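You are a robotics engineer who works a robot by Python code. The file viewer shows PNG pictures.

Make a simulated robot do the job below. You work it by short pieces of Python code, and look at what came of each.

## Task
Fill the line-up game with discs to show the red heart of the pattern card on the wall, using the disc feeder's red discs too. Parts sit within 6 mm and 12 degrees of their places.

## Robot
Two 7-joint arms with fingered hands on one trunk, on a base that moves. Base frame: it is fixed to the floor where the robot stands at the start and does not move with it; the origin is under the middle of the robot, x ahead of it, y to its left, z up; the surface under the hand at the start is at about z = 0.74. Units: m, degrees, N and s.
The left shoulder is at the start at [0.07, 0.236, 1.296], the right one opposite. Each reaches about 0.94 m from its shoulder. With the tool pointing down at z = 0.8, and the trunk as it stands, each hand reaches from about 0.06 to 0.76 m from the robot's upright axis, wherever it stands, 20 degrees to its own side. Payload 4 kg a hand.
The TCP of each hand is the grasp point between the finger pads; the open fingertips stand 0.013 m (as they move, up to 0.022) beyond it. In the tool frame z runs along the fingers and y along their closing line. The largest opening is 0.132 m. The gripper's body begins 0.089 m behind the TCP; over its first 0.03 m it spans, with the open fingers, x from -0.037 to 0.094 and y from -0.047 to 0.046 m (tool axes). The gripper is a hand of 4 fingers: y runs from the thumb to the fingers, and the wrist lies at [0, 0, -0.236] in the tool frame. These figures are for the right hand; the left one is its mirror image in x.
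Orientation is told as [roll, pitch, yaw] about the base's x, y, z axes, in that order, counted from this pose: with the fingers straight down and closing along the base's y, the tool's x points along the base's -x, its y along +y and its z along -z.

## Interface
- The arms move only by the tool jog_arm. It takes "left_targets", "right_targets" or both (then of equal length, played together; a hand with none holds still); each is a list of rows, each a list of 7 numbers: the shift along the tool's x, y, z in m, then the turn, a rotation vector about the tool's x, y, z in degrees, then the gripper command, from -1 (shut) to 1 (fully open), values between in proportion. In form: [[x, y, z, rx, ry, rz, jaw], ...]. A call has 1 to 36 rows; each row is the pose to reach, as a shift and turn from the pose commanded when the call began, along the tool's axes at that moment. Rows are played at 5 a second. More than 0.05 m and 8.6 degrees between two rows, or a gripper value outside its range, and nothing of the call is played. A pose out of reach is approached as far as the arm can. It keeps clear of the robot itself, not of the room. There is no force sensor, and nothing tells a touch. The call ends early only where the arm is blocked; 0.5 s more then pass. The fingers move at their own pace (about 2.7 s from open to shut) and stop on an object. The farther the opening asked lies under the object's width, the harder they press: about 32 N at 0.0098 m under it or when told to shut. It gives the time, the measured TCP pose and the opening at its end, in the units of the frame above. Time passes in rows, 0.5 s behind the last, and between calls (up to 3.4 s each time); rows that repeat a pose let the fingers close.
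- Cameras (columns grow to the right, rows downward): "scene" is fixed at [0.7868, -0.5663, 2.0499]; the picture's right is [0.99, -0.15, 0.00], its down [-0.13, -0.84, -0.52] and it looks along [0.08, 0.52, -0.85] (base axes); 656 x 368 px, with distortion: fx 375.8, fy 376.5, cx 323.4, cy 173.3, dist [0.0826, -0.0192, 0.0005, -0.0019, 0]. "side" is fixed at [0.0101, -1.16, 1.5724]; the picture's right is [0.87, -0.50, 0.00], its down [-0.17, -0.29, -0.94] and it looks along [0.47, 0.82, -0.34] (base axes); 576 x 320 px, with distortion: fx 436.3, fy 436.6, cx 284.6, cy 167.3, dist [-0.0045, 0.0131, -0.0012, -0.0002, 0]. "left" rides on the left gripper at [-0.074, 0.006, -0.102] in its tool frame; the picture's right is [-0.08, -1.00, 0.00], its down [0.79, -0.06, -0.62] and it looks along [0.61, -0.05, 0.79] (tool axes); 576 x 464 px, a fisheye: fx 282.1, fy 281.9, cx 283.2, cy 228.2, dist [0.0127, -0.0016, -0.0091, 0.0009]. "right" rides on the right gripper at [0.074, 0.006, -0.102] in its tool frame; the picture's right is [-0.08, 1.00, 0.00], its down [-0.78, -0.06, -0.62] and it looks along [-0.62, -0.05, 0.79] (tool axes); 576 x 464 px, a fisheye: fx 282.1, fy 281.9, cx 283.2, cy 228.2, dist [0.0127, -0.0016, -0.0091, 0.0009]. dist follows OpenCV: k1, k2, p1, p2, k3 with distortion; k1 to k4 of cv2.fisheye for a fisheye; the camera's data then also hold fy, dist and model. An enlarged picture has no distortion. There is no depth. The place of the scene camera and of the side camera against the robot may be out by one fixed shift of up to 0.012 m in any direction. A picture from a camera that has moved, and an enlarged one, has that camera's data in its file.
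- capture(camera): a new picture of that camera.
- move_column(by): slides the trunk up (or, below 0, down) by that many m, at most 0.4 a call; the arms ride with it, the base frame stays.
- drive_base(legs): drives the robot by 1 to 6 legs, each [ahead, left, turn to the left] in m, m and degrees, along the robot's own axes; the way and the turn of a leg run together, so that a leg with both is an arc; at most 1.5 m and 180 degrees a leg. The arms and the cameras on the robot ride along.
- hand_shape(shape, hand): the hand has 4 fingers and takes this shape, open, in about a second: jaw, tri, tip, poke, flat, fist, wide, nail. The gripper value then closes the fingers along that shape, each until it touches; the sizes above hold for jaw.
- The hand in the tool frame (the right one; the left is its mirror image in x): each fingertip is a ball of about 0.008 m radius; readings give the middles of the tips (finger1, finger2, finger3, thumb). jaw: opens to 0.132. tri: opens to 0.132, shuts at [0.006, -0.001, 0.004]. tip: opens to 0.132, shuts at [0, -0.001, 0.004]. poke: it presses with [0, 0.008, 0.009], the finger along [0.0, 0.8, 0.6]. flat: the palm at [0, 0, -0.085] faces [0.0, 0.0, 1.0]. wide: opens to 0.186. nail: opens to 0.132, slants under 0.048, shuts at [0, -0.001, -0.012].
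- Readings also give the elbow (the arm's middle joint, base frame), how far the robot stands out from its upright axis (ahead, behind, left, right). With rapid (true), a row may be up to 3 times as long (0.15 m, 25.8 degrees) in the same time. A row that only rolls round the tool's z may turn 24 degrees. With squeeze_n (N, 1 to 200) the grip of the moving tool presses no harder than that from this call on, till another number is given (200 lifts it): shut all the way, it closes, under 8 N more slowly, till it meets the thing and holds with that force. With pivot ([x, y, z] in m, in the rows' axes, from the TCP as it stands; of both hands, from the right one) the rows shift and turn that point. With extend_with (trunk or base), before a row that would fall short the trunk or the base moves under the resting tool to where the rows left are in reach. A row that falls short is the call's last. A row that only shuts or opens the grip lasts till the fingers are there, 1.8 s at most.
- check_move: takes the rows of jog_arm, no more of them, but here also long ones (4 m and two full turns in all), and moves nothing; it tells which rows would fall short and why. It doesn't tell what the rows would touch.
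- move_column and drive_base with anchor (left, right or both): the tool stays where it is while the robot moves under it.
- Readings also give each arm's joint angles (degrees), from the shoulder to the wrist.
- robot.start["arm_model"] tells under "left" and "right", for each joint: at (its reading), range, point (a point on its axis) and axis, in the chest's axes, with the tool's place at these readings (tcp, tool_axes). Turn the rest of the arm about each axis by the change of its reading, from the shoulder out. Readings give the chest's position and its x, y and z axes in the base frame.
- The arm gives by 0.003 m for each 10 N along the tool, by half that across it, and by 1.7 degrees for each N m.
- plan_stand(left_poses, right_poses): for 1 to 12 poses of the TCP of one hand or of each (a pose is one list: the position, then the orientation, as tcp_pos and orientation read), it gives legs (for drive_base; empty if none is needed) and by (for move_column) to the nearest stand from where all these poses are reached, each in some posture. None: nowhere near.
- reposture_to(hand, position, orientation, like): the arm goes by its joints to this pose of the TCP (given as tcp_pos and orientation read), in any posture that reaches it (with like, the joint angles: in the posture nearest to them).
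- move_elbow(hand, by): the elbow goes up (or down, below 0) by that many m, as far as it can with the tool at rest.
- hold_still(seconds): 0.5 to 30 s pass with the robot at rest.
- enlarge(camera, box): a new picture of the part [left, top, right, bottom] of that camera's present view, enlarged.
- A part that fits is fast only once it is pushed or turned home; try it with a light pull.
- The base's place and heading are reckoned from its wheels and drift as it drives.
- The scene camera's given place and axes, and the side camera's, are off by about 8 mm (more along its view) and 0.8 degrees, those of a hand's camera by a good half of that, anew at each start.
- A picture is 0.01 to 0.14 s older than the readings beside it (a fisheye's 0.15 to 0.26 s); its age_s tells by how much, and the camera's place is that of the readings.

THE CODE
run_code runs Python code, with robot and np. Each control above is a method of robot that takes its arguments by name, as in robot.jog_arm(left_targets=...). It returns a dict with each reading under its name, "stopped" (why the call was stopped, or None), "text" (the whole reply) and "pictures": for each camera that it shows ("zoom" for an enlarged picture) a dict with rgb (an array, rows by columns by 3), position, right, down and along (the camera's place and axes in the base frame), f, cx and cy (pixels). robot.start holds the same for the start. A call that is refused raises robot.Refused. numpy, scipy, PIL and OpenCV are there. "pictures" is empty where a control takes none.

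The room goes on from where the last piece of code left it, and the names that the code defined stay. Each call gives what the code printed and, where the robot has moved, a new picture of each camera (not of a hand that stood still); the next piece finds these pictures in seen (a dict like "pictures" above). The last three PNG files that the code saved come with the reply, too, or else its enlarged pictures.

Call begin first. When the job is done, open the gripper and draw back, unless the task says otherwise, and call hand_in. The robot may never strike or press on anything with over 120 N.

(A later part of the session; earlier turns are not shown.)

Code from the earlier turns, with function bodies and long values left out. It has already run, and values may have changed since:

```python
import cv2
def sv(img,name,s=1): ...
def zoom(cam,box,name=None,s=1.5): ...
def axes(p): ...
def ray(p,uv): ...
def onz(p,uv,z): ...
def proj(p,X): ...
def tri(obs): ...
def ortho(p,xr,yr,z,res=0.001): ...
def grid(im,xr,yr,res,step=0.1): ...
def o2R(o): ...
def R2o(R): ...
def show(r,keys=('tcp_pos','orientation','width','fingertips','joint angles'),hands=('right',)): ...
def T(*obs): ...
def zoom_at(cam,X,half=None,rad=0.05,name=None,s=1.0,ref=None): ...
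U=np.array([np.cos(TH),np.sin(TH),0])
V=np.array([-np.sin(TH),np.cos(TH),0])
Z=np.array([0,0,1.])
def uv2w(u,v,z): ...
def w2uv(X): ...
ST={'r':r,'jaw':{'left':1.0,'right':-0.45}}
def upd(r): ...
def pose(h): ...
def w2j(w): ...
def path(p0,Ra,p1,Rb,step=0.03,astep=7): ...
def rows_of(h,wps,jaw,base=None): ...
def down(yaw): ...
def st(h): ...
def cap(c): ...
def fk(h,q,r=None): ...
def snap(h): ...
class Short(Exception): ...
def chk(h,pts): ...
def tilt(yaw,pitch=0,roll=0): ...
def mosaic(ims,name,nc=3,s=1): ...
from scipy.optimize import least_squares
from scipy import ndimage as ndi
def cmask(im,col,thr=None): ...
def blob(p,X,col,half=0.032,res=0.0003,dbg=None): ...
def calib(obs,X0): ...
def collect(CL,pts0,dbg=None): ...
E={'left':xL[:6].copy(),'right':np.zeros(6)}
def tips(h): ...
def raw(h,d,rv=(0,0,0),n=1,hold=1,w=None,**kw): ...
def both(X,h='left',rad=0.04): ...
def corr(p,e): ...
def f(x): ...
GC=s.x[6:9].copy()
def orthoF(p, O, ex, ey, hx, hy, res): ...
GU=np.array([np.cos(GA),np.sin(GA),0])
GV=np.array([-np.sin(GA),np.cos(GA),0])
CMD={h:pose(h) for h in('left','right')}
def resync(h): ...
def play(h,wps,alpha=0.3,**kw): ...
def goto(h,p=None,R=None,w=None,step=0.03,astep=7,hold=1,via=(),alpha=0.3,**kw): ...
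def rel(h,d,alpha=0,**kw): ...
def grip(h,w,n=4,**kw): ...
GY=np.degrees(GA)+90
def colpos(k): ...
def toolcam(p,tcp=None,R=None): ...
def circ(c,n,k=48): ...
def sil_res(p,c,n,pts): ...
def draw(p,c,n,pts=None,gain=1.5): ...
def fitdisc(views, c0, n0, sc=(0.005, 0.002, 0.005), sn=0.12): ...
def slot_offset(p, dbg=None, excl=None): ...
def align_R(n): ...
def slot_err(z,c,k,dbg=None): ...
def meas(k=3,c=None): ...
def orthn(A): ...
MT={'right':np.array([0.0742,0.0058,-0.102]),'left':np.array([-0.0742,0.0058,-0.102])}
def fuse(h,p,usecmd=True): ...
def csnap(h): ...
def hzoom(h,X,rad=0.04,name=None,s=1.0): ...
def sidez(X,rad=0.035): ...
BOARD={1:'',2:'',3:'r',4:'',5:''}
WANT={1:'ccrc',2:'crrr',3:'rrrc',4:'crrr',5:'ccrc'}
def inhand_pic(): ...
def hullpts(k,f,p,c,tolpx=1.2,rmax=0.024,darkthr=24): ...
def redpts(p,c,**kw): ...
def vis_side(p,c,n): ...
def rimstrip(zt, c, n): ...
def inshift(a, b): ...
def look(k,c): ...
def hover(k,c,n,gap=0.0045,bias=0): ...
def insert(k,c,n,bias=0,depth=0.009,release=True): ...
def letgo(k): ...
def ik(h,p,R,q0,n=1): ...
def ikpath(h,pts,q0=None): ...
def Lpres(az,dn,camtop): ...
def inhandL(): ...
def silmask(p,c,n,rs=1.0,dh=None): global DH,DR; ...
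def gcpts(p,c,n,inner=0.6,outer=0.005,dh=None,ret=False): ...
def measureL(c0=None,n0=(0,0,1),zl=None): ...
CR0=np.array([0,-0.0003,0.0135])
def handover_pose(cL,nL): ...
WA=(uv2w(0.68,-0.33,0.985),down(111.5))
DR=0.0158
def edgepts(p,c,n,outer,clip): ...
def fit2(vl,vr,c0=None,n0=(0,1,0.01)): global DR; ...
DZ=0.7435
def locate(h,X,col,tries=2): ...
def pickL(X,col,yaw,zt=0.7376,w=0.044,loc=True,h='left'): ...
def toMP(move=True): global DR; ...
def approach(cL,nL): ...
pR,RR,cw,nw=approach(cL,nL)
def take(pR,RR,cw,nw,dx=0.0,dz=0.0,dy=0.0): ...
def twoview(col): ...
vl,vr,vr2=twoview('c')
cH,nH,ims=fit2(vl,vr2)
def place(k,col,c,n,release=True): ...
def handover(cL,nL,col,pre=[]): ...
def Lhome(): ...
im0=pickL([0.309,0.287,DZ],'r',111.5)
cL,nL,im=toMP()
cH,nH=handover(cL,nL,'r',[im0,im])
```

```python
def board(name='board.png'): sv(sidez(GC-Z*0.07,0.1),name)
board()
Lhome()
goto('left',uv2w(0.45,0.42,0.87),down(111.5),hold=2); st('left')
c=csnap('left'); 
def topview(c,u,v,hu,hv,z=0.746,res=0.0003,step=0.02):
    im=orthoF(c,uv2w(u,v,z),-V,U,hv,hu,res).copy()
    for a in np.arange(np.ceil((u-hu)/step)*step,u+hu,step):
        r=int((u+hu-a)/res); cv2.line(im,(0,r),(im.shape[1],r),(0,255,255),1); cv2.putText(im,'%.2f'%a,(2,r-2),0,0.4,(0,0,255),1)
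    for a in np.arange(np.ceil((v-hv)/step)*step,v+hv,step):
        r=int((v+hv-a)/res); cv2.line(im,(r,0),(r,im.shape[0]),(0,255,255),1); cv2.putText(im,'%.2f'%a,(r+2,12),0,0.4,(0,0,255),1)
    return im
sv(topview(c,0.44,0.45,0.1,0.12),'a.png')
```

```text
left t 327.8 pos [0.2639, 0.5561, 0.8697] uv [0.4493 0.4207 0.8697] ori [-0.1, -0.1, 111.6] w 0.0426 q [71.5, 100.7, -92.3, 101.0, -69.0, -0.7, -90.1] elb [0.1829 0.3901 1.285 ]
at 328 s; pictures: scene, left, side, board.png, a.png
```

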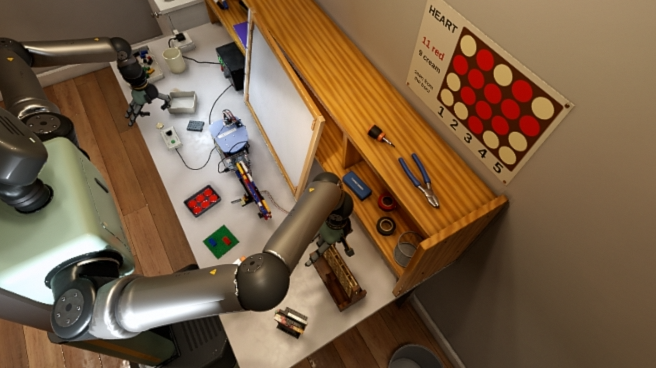

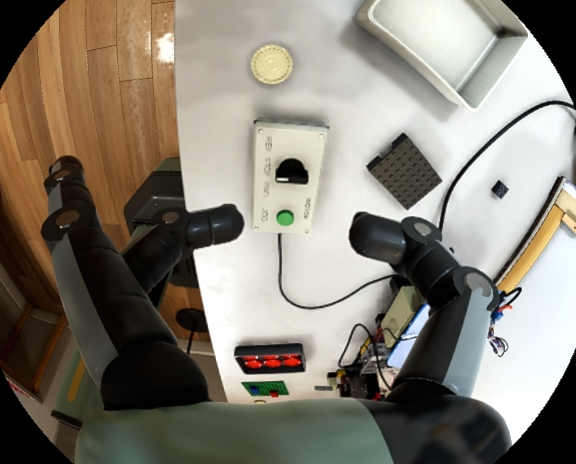

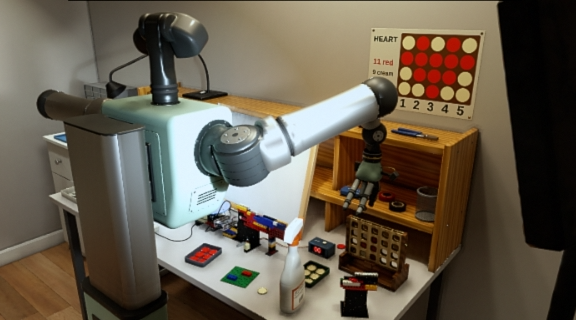

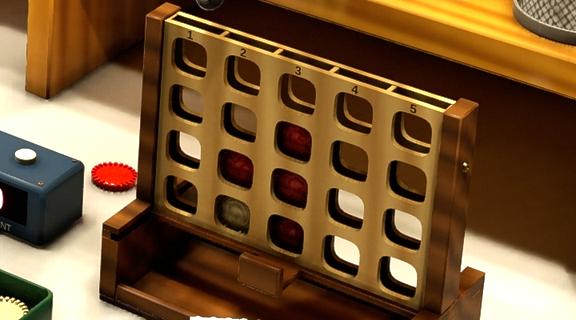

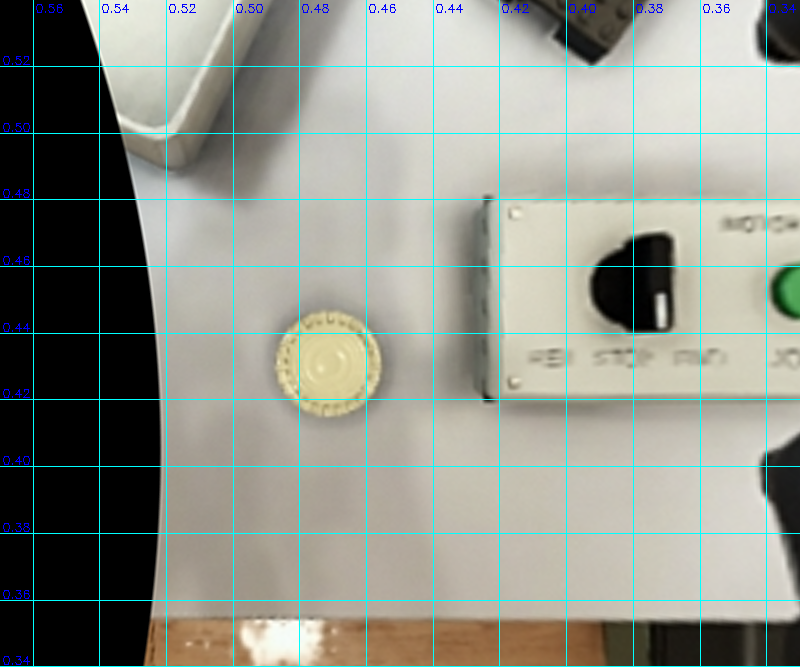

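```python
def take(pR,RR,cw,nw,dx=0.0,dz=0.0,dy=0.0008):
    goto('right',pR+RR@np.array([dx,dy,dz]),RR,step=0.004,hold=1,alpha=0)
    im=draw(hzoom('right',cw,0.035),cw,nw,gain=1.1)
    r=grip('right',0.0,squeeze_n=6); print('  R width',r['right_width'],'L',r['left_width'])
    if not 0.0014<r['right_width']<0.007: sv(im,'err.png'); raise Exception('bad take')
    grip('left',0.046,n=3); rel('left',-CMD['left'][1][:,2]*0.05,step=0.012)
    return im
NN=[0]
_sv=sv
def sv(img,name,s=1):
    NN[0]+=1; _sv(img,'p%03d_%s'%(NN[0],name),s)
im0=pickL(uv2w(0.431,0.472,DZ),'c',111.5)
rel('left',Z*0.07)
goto('left',uv2w(0.45,0.25,0.85))
cL,nL,im=toMP()
cH,nH=handover(cL,nL,'c',[im0,im])
ok=place(4,'c',cH,nH)
```

```text
disc at [0.4303 0.471  0.7435] d 0.0322 0.0333 sol 0.99
  disc at [0.4302 0.4706 0.7435] d 0.0322 0.0339 sol 1.00
  width 0.0281 0.0273 z 0.7366
L disc [-0.0018 -0.0006 -0.0049] [-0.0268  0.1669  0.9856] cost 3.6 med res 0.05 307
  R width 0.0031 L 0.0253
R disc [-0.0008 -0.0006  0.0139] [0.0468 0.9952 0.0859] cost 12.6 Lshift [-0.6 -1.1 -1.2] res [0.11, 0.07]
  hover [ 0.9  0.6 10.2]  hover [1.1 0.7 7.4]  hover [-0.6  0.1  4.8]  hover [-0.1  0.1  4.7]
  depth 0.0 err [ 0.3  0.  -0.8] lag -0.8 shift [0.   0.   0.95]
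  depth 0.004 err [ 0.1  0.5 -4.6] lag -0.6 shift [0.   0.   0.95]
  depth 0.009 err [-0.2  0.1 -9.9] lag -0.9 shift [0.   0.   0.95]
True {1: '', 2: 'cr', 3: 'rrr', 4: 'c', 5: ''}
at 376 s; pictures: scene, right, left, side, p001_a.png
```

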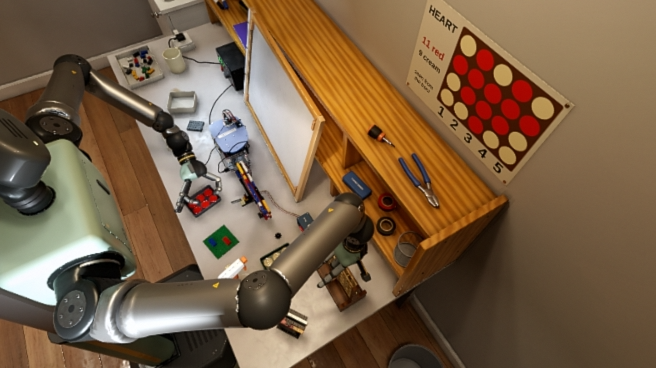

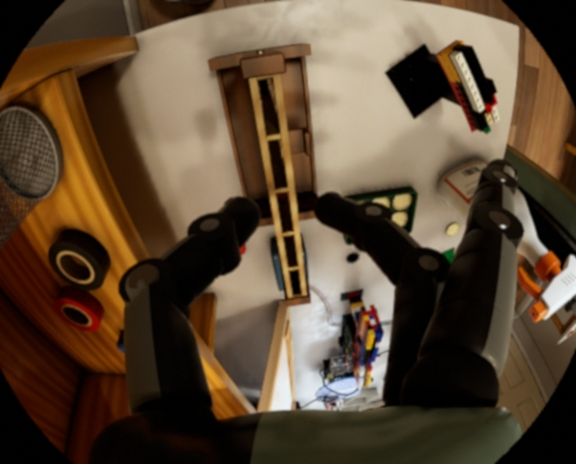

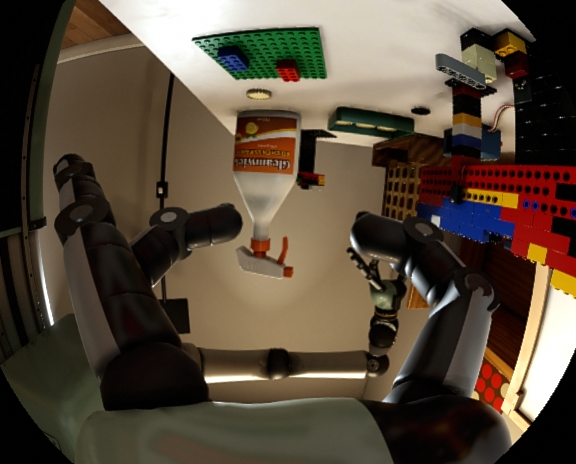

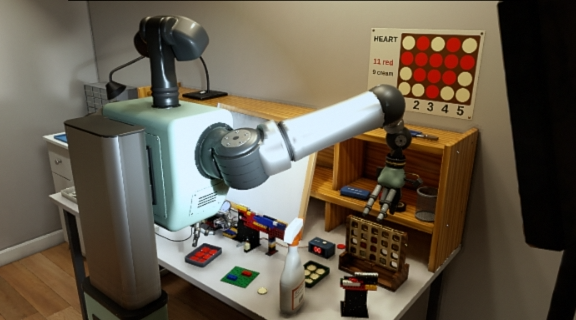

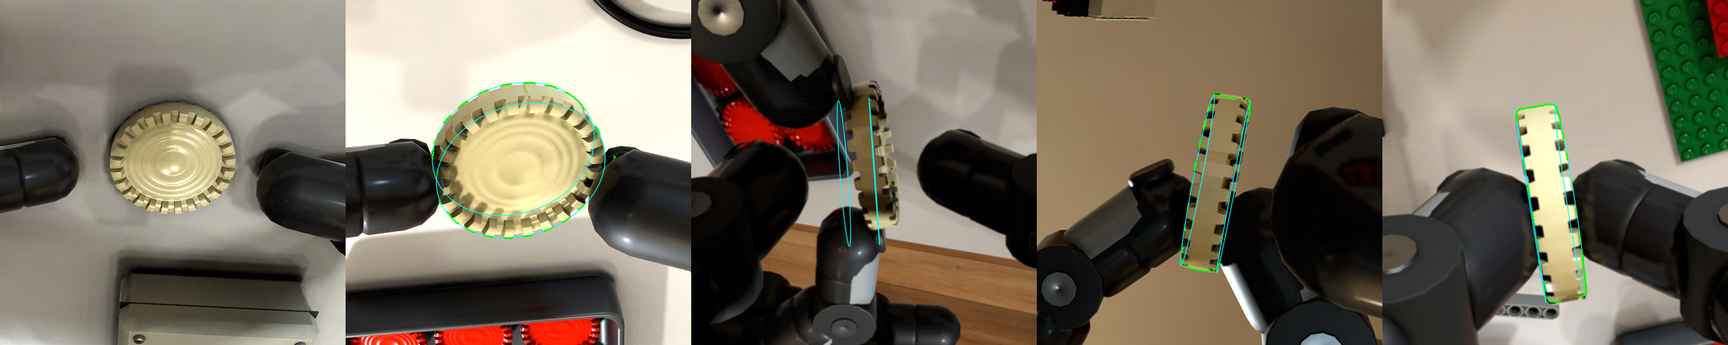

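```python
_sv2=sv
def sv(img,name,s=1):
    W=np.asarray(img).shape[1]*s
    _sv2(img,name,s*min(1,1700/W))
board()
goto('left',uv2w(0.46,-0.05,0.87),down(111.5),w=0.044)
print(chk('left',[(uv2w(0.445,-0.24,0.84),down(111.5)),(uv2w(0.445,-0.278,0.74),down(111.5))]))
goto('left',uv2w(0.445,-0.245,0.83),hold=2); st('left')
X=locate('left',uv2w(0.442,-0.278,DZ),'c')
print(w2uv(fk('left',ST['r']['left_joint angles'])[2]))
```

```text
every row is in reach
left fingertips at the last pose, as now bent (base frame): [[0.415, -0.111, 0.748], [0.489, -0.107, 0.749], [0.429, -0.155, 0.75], [0.546, -0.084, 0.751]]
left t 380.9 pos [0.5026, -0.067, 0.8282] uv [ 0.4431 -0.2465  0.8282] ori [0.1, -0.1, 111.2] w 0.0425 q [86.8, -3.8, -112.2, 114.5, -71.1, -12.0, 26.4] elb [ 0.5634 -0.0075  1.2397]
  disc at [ 0.4414 -0.2762  0.7435] d 0.0316 0.0337 sol 0.99
[[ 0.22   -0.0339  1.2699]
 [ 0.2196  0.0393  1.27  ]
 [ 0.3234  0.0331  1.2641]
 [ 0.5634 -0.0104  1.2386]
 [ 0.4556 -0.2528  1.1433]
 [ 0.4411 -0.2456  1.0665]
 [ 0.4412 -0.2456  1.0115]]
at 381 s; pictures: scene, left, side, p003_board.png
```

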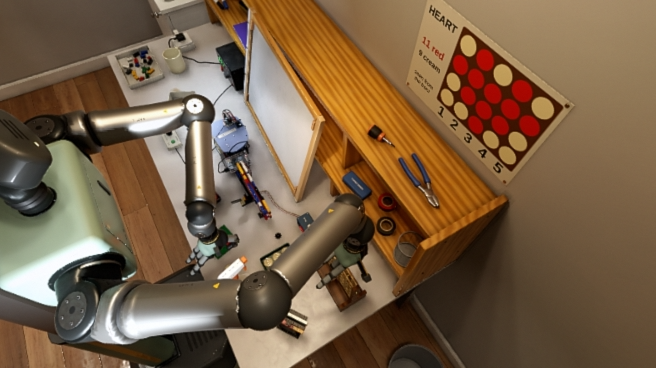

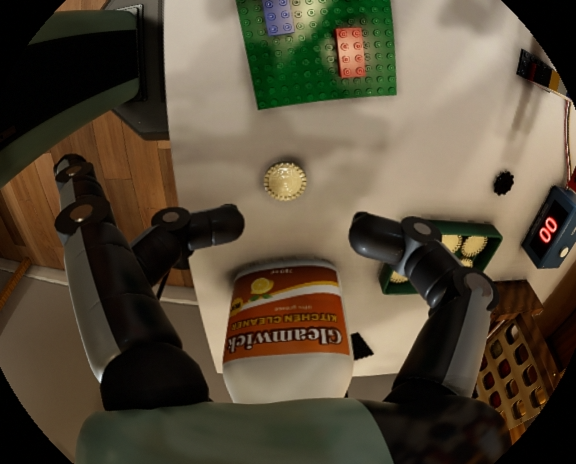

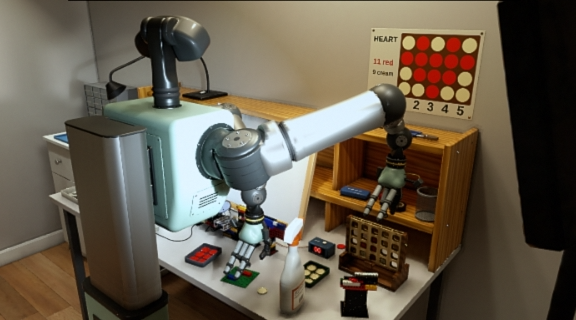

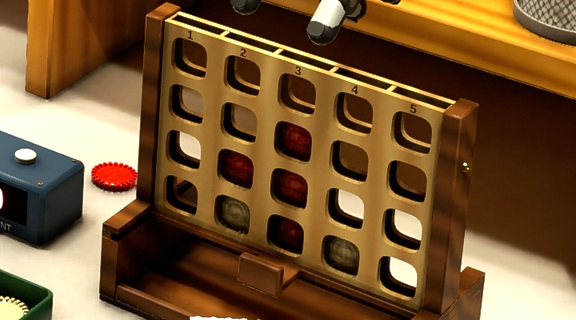

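```python
print(pose('right')[0]-CMD['right'][0],ST['r']['chest position'])
im0=pickL(X,'c',111.5)
rel('left',Z*0.05+V*0.04)
goto('left',uv2w(0.46,-0.05,0.85))
print(pose('right')[0]-CMD['right'][0],ST['r']['chest position'])
cL,nL,im=toMP()
cH,nH=handover(cL,nL,'c',[im0,im])
ok=place(1,'c',cH,nH)
```

```text
[ 0.001   0.0011 -0.0007] [0.2169, -0.1266, 1.2695]
  disc at [ 0.4435 -0.2774  0.7435] d 0.0330 0.0339 sol 1.00
  disc at [ 0.4426 -0.2787  0.7435] d 0.0323 0.0350 sol 0.99
  width 0.0292 0.0265 z 0.7382
[ 0.001   0.0015 -0.0006] [0.2173, -0.1243, 1.266]
L disc [-0.002   0.0006 -0.0053] [-0.0513  0.0755  0.9958] cost 12.9 med res 0.05 275
  R width 0.0029 L 0.0254
R disc [ 0.0007 -0.0009  0.0122] [-0.0226  0.9984  0.0525] cost 23.6 Lshift [ 2.4  1.  -1.5] res [0.14, 0.07]
  hover [ 1.6 -0.2  9.9]  hover [ 0.7 -0.2  7.1]  hover [0.  0.2 4.4]
  depth 0.0 err [-0.2  0.1  1.1] lag 1.1 shift [-0.2  0.2  0.9]
  depth 0.004 err [-0.6  0.5 -3.7] lag 0.3 shift [0.2  3.1  0.68]
False {1: '', 2: 'cr', 3: 'rrr', 4: 'c', 5: ''}
at 426 s; pictures: scene, right, left, side, p004_a.png, p005_ins.png
```

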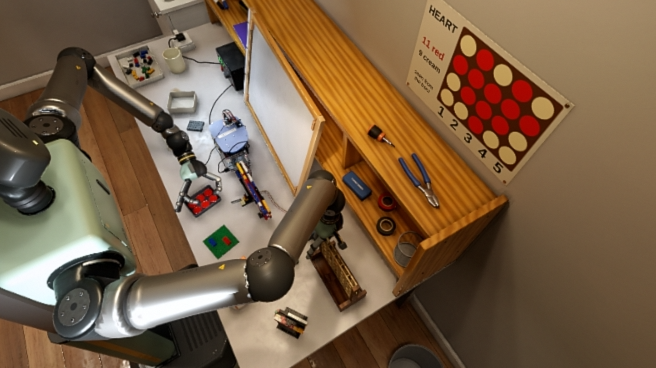

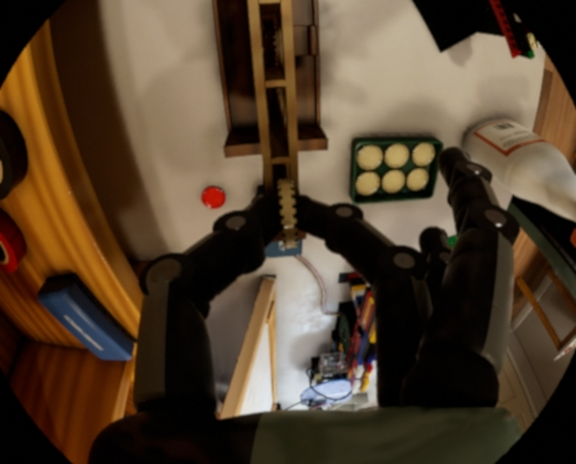

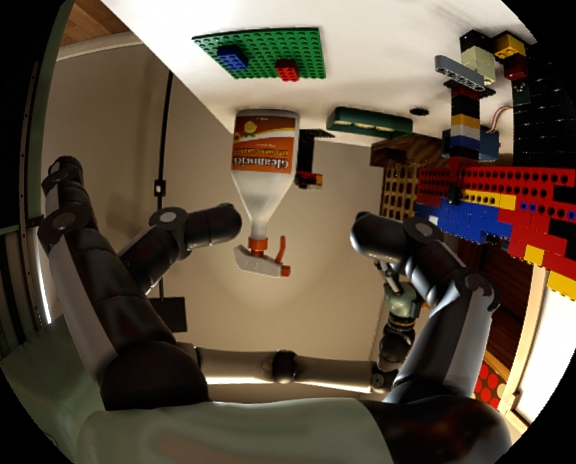

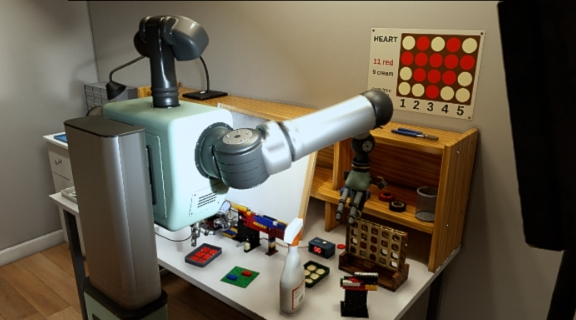

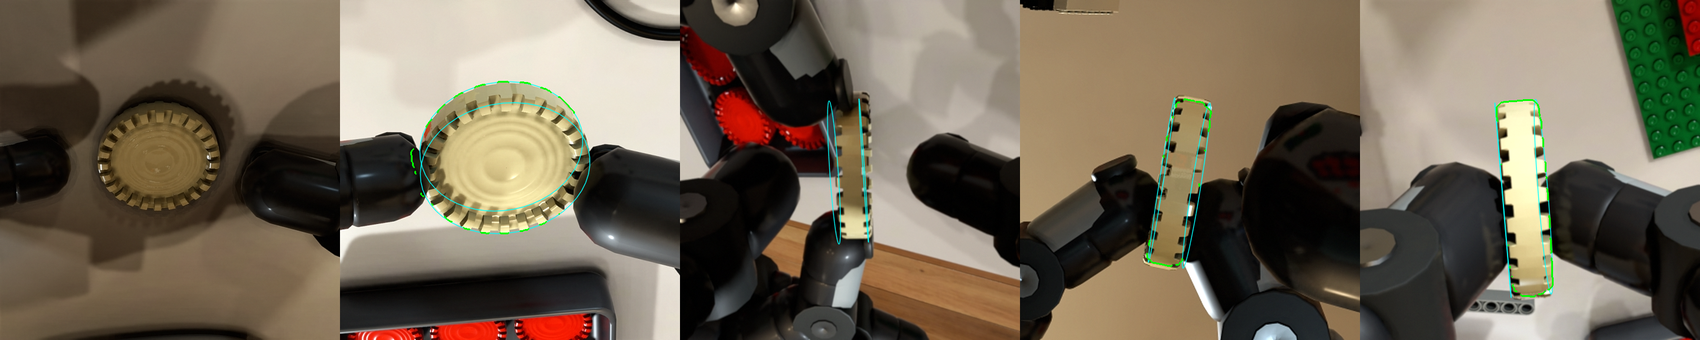

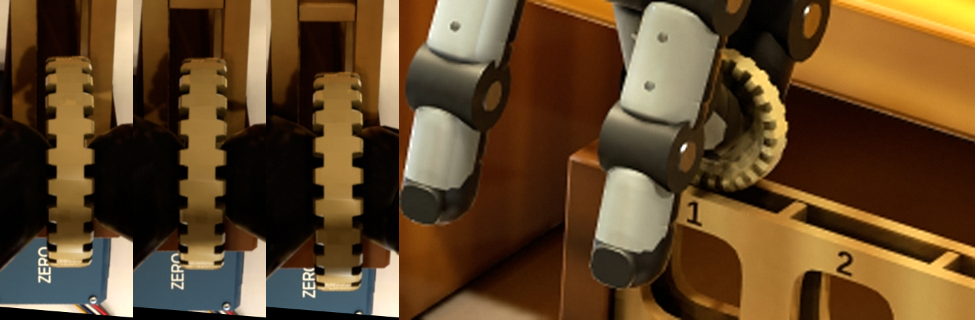

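```python
rel('right',Z*0.035,step=0.01)
goto('right',uv2w(0.54,-0.23,0.96),down(111.5),via=[WA],hold=2); vr2=inhand_pic()
def Lview(c0):
    camL=CMD['left'][0]+CMD['left'][1]@(MT['left']+E['left'][:3]); tp=uv2w(0.52,-0.145,0.895); d=camL-tp
    goto('right',tp,down(np.degrees(np.arctan2(d[1],d[0]))),hold=2)
    pR,RR=pose('right'); zl=hzoom('left',pR+RR@c0,0.03); zr=csnap('right'); return toolcam(zl,zr['tcp'],zr['R'])
vl=Lview(np.array([0,0,0.009]))
goto('right',uv2w(0.54,-0.23,0.96),down(111.5))
cH,nH,ims=fit2(vl,vr2,c0=np.array([0,-0.0005,0.008]))
def unwrap(p,c,n,tmax=0.006,amax=72):
    v=p['position']-c; e1=v-n*(v@n); e1/=np.linalg.norm(e1); e2=np.cross(n,e1)
    th=np.radians(np.arange(-amax,amax+0.01,0.5)); t=np.arange(-tmax,tmax+1e-9,0.00005)
    dirs=np.cos(th)[:,None]*e1+np.sin(th)[:,None]*e2
    pts=c+0.0155*dirs[:,None,:]+t[None,:,None]*n
    uv=proj(p,pts.reshape(-1,3)).reshape(len(th),len(t),2).astype(np.float32)
    return cv2.remap(np.asarray(p['rgb']).astype(np.uint8),uv[...,0],uv[...,1],cv2.INTER_CUBIC),th,t,dirs
us=[unwrap(v,cH,nH)[0].copy() for v in (vl,vr2)]
for u_ in us: u_[:,120]=(0,255,255)
mosaic(ims,'a.png',2,1); mosaic(us,'b.png',2,2)
```

```text
R disc [ 0.0003 -0.0021  0.0086] [-0.0162  0.9979  0.0632] cost 20.8 Lshift [-1.9  1.8 -0.7] res [0.18, 0.05]
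at 433 s; pictures: scene, right, side, p006_a.png, p007_b.png
```

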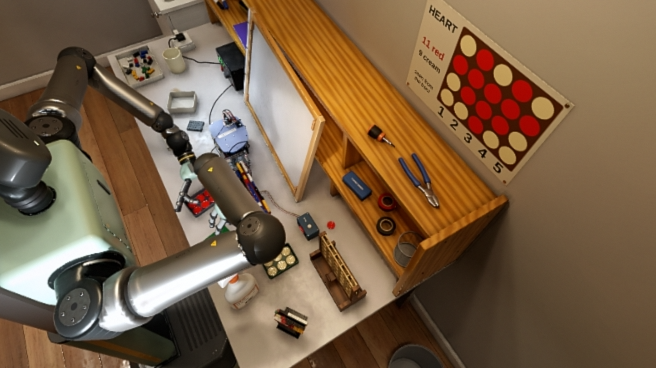

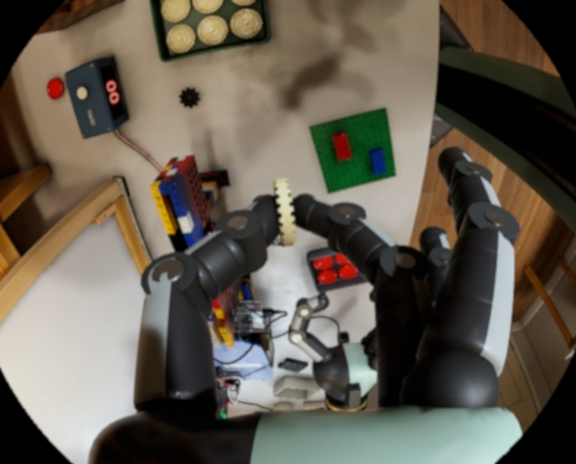

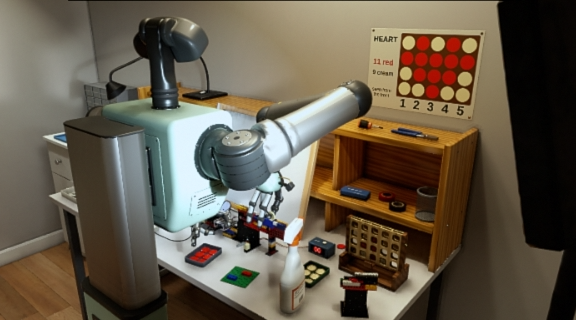

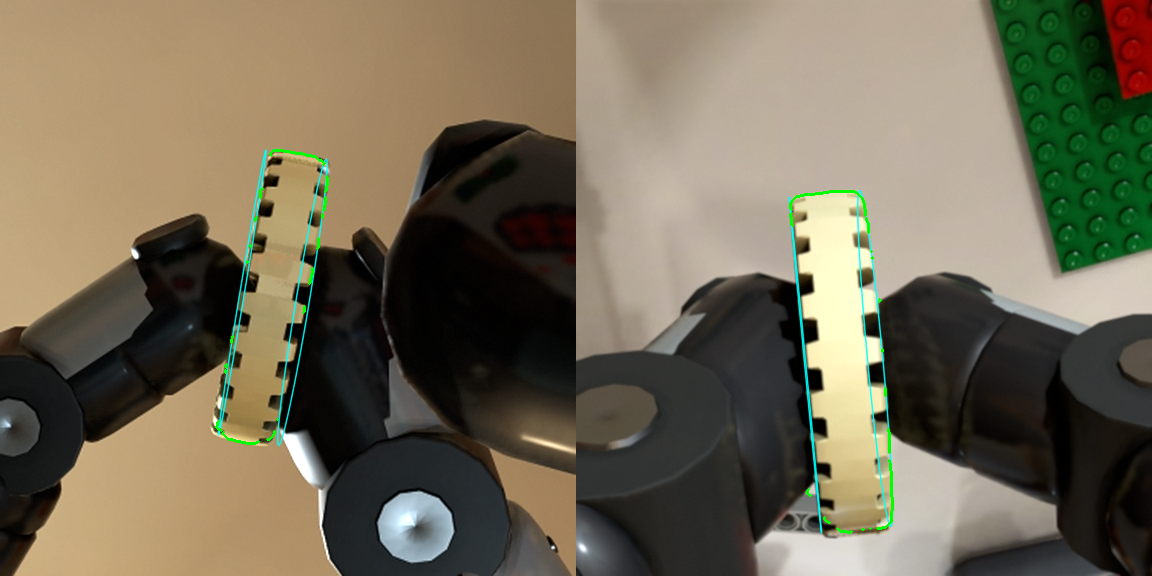

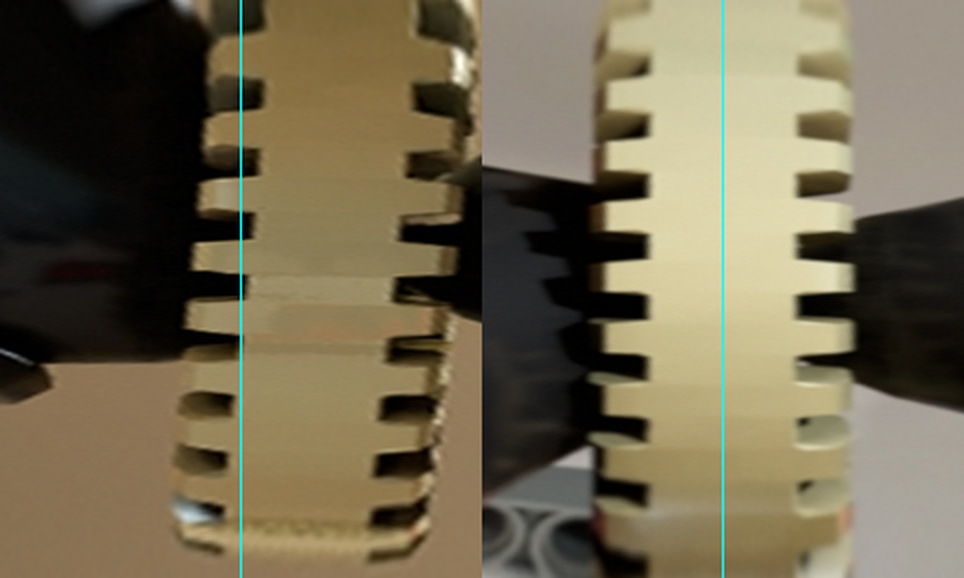

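```python
def notches(p,c,n):
    im,th,t,dirs=unwrap(p,c,n,0.007,66); f=cv2.GaussianBlur(im.astype(np.float32),(0,0),sigmaX=1.5,sigmaY=1.0)
    g=np.linalg.norm(np.gradient(f,axis=1),axis=2); k=37
    best=np.zeros((len(th),len(t)-2*k-4))
    for dk in (-2,-1,0,1,2):
        a=(dk//2);b=dk-a; best=np.maximum(best,np.sqrt(g[:,2-a:len(t)-2*k-2-a]*g[:,2*k+2+b:len(t)-2+b if b<2 else None]))
    tc=t[k+2:len(t)-k-2]
    # the band between the edges must be smooth
    sm=ndi.uniform_filter1d(g,2*k-14,axis=1)[:,k+2:len(t)-k-2]; best=best-1.5*sm
    j=best.argmax(1); s=best.max(1); ok=s>max(0.8,0.25*np.percentile(s,90))
    return dirs[ok],tc[j][ok],s[ok],th[ok]
def refine(vl,vr,c,n,shL=np.zeros(3)):
    c=c.copy();n=n/np.linalg.norm(n);sL=shL.copy()
    for it in range(3):
        a=np.cross(n,[0,0,1.]);a/=np.linalg.norm(a);b=np.cross(a,n)
        O_=[(notches(vr,c,n),0)]+([(notches(vl,c+sL,n),1)] if vl is not None else [])
        A=np.vstack([np.c_[np.ones(len(d)),0.0155*d@a,0.0155*d@b,np.full(len(d),i)] for (d,t,s,_),i in O_]); y=np.concatenate([o[0][1] for o in O_])
        x=np.array([np.median(O_[0][0][1]),0,0,np.median(O_[-1][0][1])-np.median(O_[0][0][1])])
        x=least_squares(lambda x:np.r_[(A@x-y)/0.0001,x[3]/0.01,x[1:3]/0.2],x,loss='cauchy',f_scale=1.5,x_scale=[0.001,0.05,0.05,0.001]).x
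        r=A@x-y; c=c+n*x[0]; sL=sL+n*x[3]; n=n-x[1]*a-x[2]*b; n/=np.linalg.norm(n)
    inl=np.abs(r)<0.0002; nR=len(O_[0][0][1])
    print('  refined',c,n,'inliers R %d/%d L %d/%d'%(inl[:nR].sum(),nR,inl[nR:].sum(),len(r)-nR),'rms %.2f'%(1000*np.sqrt(np.mean(r[inl]**2))),'bottom y %.2f'%(1000*(c[1]-0.0155*n[2])))
    us=[unwrap(v,c+s,n)[0].copy() for v,s in ((vl,sL),(vr,0)) if v is not None]
    for u_ in us: u_[:,120]=(0,255,255)
    return c,n,us,(inl[:nR].sum(),inl[nR:].sum())
c2,n2,us,q=refine(vl,vr2,cH,nH); _=refine(None,vr2,cH,nH)
mosaic(us,'b.png',2,1.5)
```

```text
refined [ 0.0004 -0.0027  0.0086] [-0.0297  0.9943  0.1021] inliers R 86/105 L 115/136 rms 0.08 bottom y -4.29
  refined [ 0.0003 -0.0021  0.0086] [-0.0162  0.9979  0.0632] inliers R 109/109 L 0/0 rms 0.03 bottom y -3.12
at 433 s; pictures: p008_b.png
```

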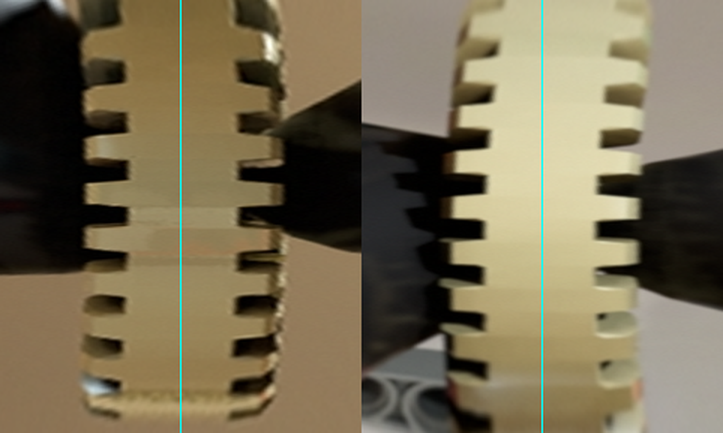

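```python
va=inhand_pic(); ca,na,u1,_=refine(None,va,cH,nH); print(ST['r']['right_fingertips'],ST['r']['right_width'])
upd(robot.hold_still(seconds=4)); vb=inhand_pic(); cb,nb,u2,_=refine(None,vb,ca,na)
refine(vl,vb,cb,nb)
mosaic([draw(vr2,cH,nH,gain=1),draw(va,cH,nH,gain=1),draw(vb,cH,nH,gain=1)],'a.png',3)
```

```text
refined [ 0.0003 -0.0018  0.0086] [0.0009 0.9948 0.1023] inliers R 106/106 L 0/0 rms 0.02 bottom y -3.40
[[0.0235, 0.0783, 0.004], [0.0002, 0.0073, 0.0049], [-0.023, 0.0775, 0.0044], [0.0004, -0.0093, 0.0045]] 0.0
  refined [ 0.0003 -0.0018  0.0086] [0.0077 0.9941 0.1086] inliers R 103/103 L 0/0 rms 0.01 bottom y -3.47
  refined [ 0.0003 -0.0017  0.0087] [0.0085 0.9947 0.1023] inliers R 103/103 L 120/135 rms 0.04 bottom y -3.30
at 437 s; pictures: scene, side, p009_a.png
```

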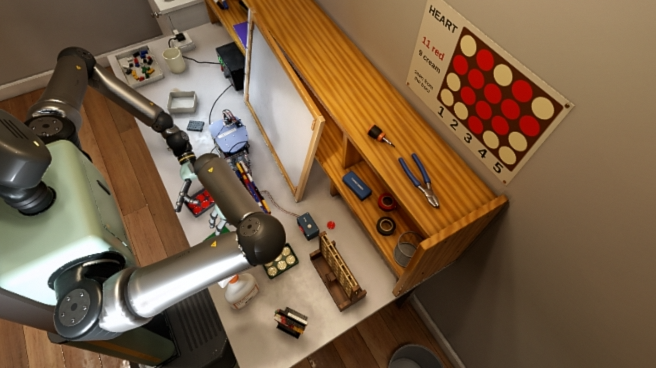

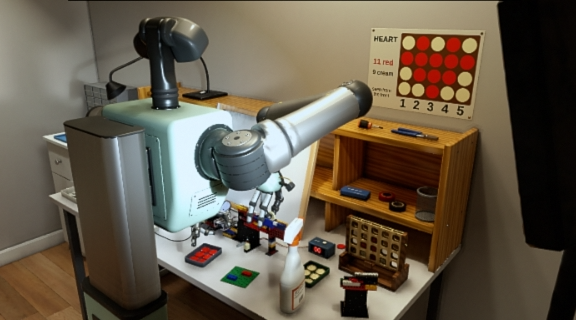

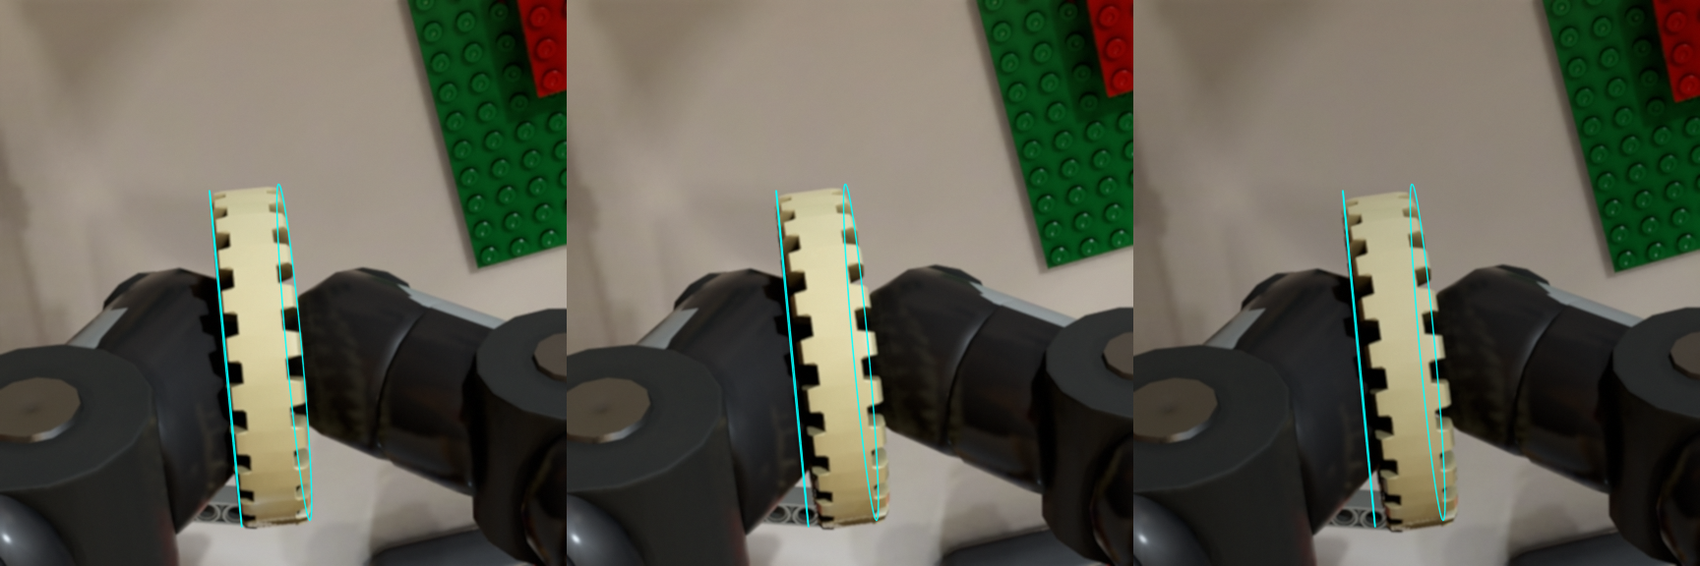

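```python
def refine1(vr,c,n):
    c=c.copy();n=n/np.linalg.norm(n)
    for it in range(2):
        a=np.cross(n,[0,0,1.]);a/=np.linalg.norm(a);b=np.cross(a,n)
        d,y,s,th=notches(vr,c,n)
        if len(y)<20: return None
        A=np.c_[np.ones(len(d)),0.0155*d@a,0.0155*d@b]; best=None
        rng=np.random.default_rng(0)
        for tr in range(60):
            i=rng.choice(len(y),3,replace=False)
            try: x=np.linalg.solve(A[i],y[i])
            except: continue
            m=(np.abs(A@x-y)<0.00012).sum()
            if np.abs(x[1:]).max()<0.2 and (best is None or m>best[0]): best=(m,x)
        if best is None: return None
        x=least_squares(lambda x:np.r_[(A@x-y)/0.0001,x[1:3]/0.2],best[1],loss='cauchy',f_scale=1.0,x_scale=[0.001,0.05,0.05]).x
        inl=np.abs(A@x-y)<0.00015; c=c+n*x[0]; n=n-x[1]*a-x[2]*b; n/=np.linalg.norm(n)
    if inl.sum()<30 or np.ptp(th[inl])<1.3: return None
    return c,n,int(inl.sum())
H={}
def look(k):
    zt=inhand_pic(); r=refine1(zt,H['c'],H['n']); q=0
    if r is not None: H['c'],H['n'],q=r
    c,n=H['c'],H['n']; z=hzoom('right',pose('right')[0]-Z*0.02,0.055)
    dn=z['R'].T@(-Z); dn=dn-n*(dn@n); dn/=np.linalg.norm(dn); bot=c+0.0155*dn
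    e,co,ng=slot_err(z,bot,k); e[2]+=DR
    nw=z['R']@n; H['tilt']=np.degrees([nw@Z,nw@GV]); H['q']=q; H['zt']=zt; H['z']=z
    return z,e
def hover(k,gap=0.0045,bias=0):
    def tgt(): R=align_R(H['n']); return colpos(k)+Z*(gap+0.0155)-R@H['c']+GU*(bias-0.0007),R
    tg,R=tgt(); goto('right',tg+Z*0.018,R,step=0.015,hold=1)
    look(k); tg,R=tgt()
    goto('right',tg+Z*0.006,R,step=0.006,astep=3,hold=1,alpha=0)
    for dz in (0.003,0.003):
        z,e=look(k); e[0]-=bias; print('  hover',np.round(e*1000,1),H['q'],end='')
        rel('right',-GU*e[0]*0.9-GV*e[1]*0.3-Z*dz,step=0.003)
    for i in range(4):
        z,e=look(k); e[0]-=bias; print('  hover',np.round(e*1000,1),H['q'],end='')
        if abs(e[0])<0.0004: break
        if i<3: rel('right',-GU*e[0]*0.8,step=0.003)
    print(' tilt',np.round(H['tilt'],1)); return z,e
def insert(k,c,n,bias=0,depth=0.009,release=True):
    H['c'],H['n']=c.copy(),n.copy()
    z,e=hover(k,bias=bias); c,n=H['c'].copy(),H['n'].copy(); s0=rimstrip(H['zt'],c,n)
    depth=min(depth,c[2]+0.0155-0.0135-0.003)
    dep=-(CMD['right'][0]+CMD['right'][1]@c-colpos(k))[2]+0.0155
    strips=[s0];sd=[];ok=True
    for d in (-0.0015,0.0035,depth):
        rel('right',-Z*(d-dep)-GU*np.clip(e[0],-0.001,0.001)*0.6,step=0.002); dep=d
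        z,e=look(k); e[0]-=bias; lag=z['tcp'][2]-CMD['right'][0][2]; s=rimstrip(H['zt'],c,n); sh=inshift(s0,s); strips.append(s)
        print('  depth %.4f'%d,'err',np.round(e*1000,1),'lag %.1f'%(lag*1000),'shift',np.round(sh,2),'tilt',np.round(H['tilt'],1),H['q'])
        if d<0 and abs(e[0])>0.0006:
            rel('right',-GU*e[0]*0.7,step=0.002); z,e=look(k); e[0]-=bias; print('     again',np.round(e*1000,1))
        if lag>0.002 or abs(sh[1])>1.2 or abs(sh[0])>1.3 or sh[2]<0.3: ok=False; break
    sd.append(sidez(colpos(k)+Z*0.005))
    if ok and release: letgo(k); sd.append(sidez(GC-Z*0.07,0.1))
    top=np.hstack([cv2.resize(np.clip(s*1.5,0,255).astype(np.uint8),(133,320)) for s in strips]+[np.asarray(s).astype(np.uint8) for s in sd]); sv(top,'ins.png')
    return ok
ok=place(1,'c',cb,nb,release=False)
```

```text
hover [-0.1 -0.2 10.3] 106  hover [-0.3 -0.1  8.2] 99  hover [-0.8 -0.   5.4] 100  hover [-1.2  0.   5.4] 94  hover [-0.7 -0.6  4.9] 79  hover [ 0.3 -0.5  4.9] 87 tilt [ 0.  -0.7]
  depth -0.0015 err [ 0.2 -0.7  1.6] lag 0.1 shift [0.1  0.1  0.97] tilt [ 0.2 -0.2] 100
  depth 0.0035 err [ 0.7 -0.2 -2.5] lag 1.0 shift [-0.1   0.    0.97] tilt [-0.1 -0.3] 94
  depth 0.0077 err [ 0.4 -0.5 -7. ] lag 0.6 shift [ 0.1  -0.2   0.95] tilt [-0.4  0.1] 101
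True {1: '', 2: 'cr', 3: 'rrr', 4: 'c', 5: ''}
at 450 s; pictures: scene, right, side, p010_ins.png
```

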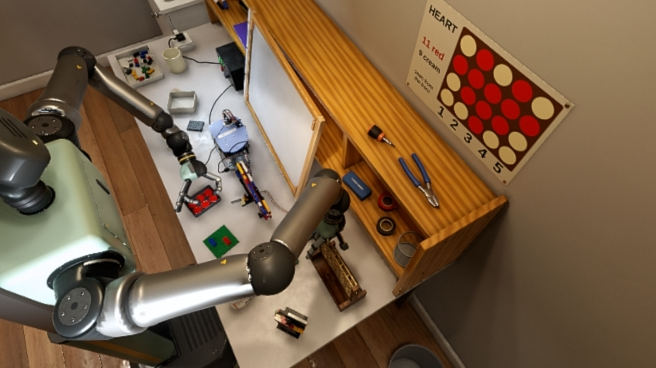

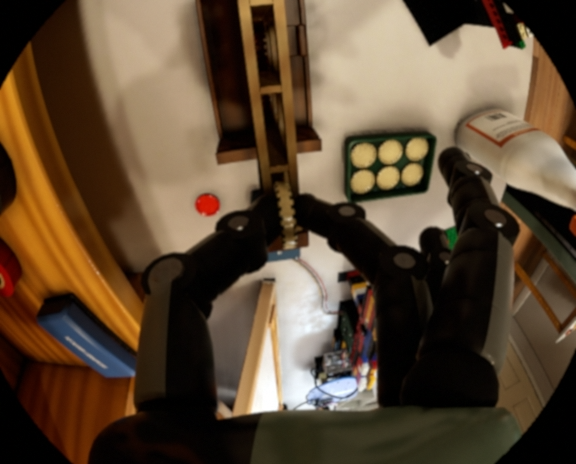

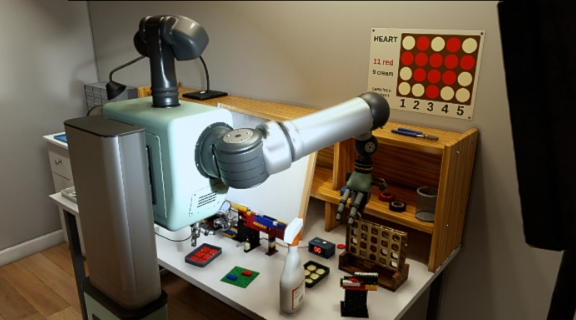

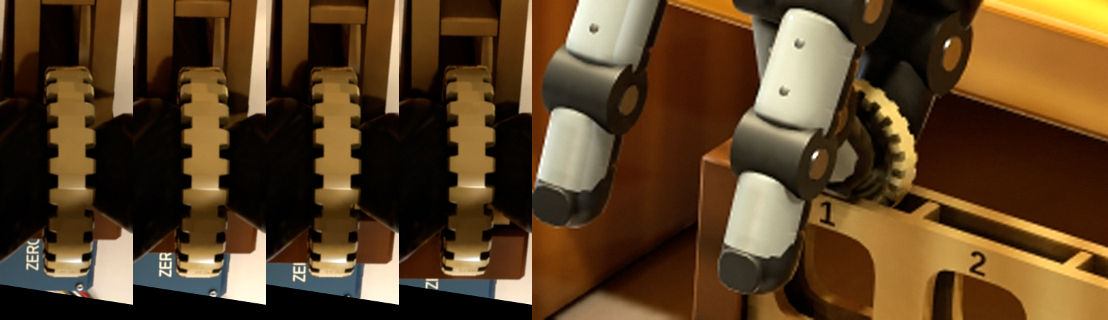

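```python
letgo(1); BOARD[1]+='c'; board()
def handover(cL,nL,col,pre=[]):
    if abs(cL[2]+0.0055)>0.004 or nL[2]<0.9 or np.hypot(cL[0],cL[1])>0.006: raise Exception('odd pose in left hand')
    pR,RR,cw,nw=approach(cL,nL)
    im0=take(pR,RR,cw,nw,dx=0.001,dz=0.001)
    vl,vr,vr2=twoview(col)
    c,n,ims=fit2(vl,vr2); r=refine1(vr2,c,n)
    if r is not None: c,n=r[:2]; print('  notch fit',r)
    mosaic(list(pre)+[im0]+ims,'a.png',len(pre)+3,0.6)
    if n[1]<0.985 or abs(c[1])>0.003 or abs(c[2]-0.013)>0.004: raise Exception('odd pose in right hand')
    return c,n
Lhome()
goto('right',uv2w(0.74,-0.36,1.0),down(111.5),w=0.1,hold=2); va=csnap('right')
goto('right',uv2w(0.77,-0.32,1.0),down(21.5),hold=2); vb=csnap('right'); st('right')
mosaic([np.clip(va['rgb']*1.3,0,255),np.clip(vb['rgb']*1.3,0,255)],'a.png',2,1.45)
sv(topview(vb,0.82,-0.31,0.11,0.15,z=0.741,res=0.0004),'b.png')
```

```text
right t 464.3 pos [0.8328, -0.0157, 1.0004] uv [ 0.7691 -0.3198  1.0004] ori [0.0, 0.2, 21.6] w 0.0986 q [109.9, 16.9, -118.3, 76.7, -72.7, 23.6, 58.9] elb [ 0.5484 -0.5018  1.3746]
at 464 s; pictures: scene, right, left, side, p011_board.png, p012_a.png, p013_b.png
```

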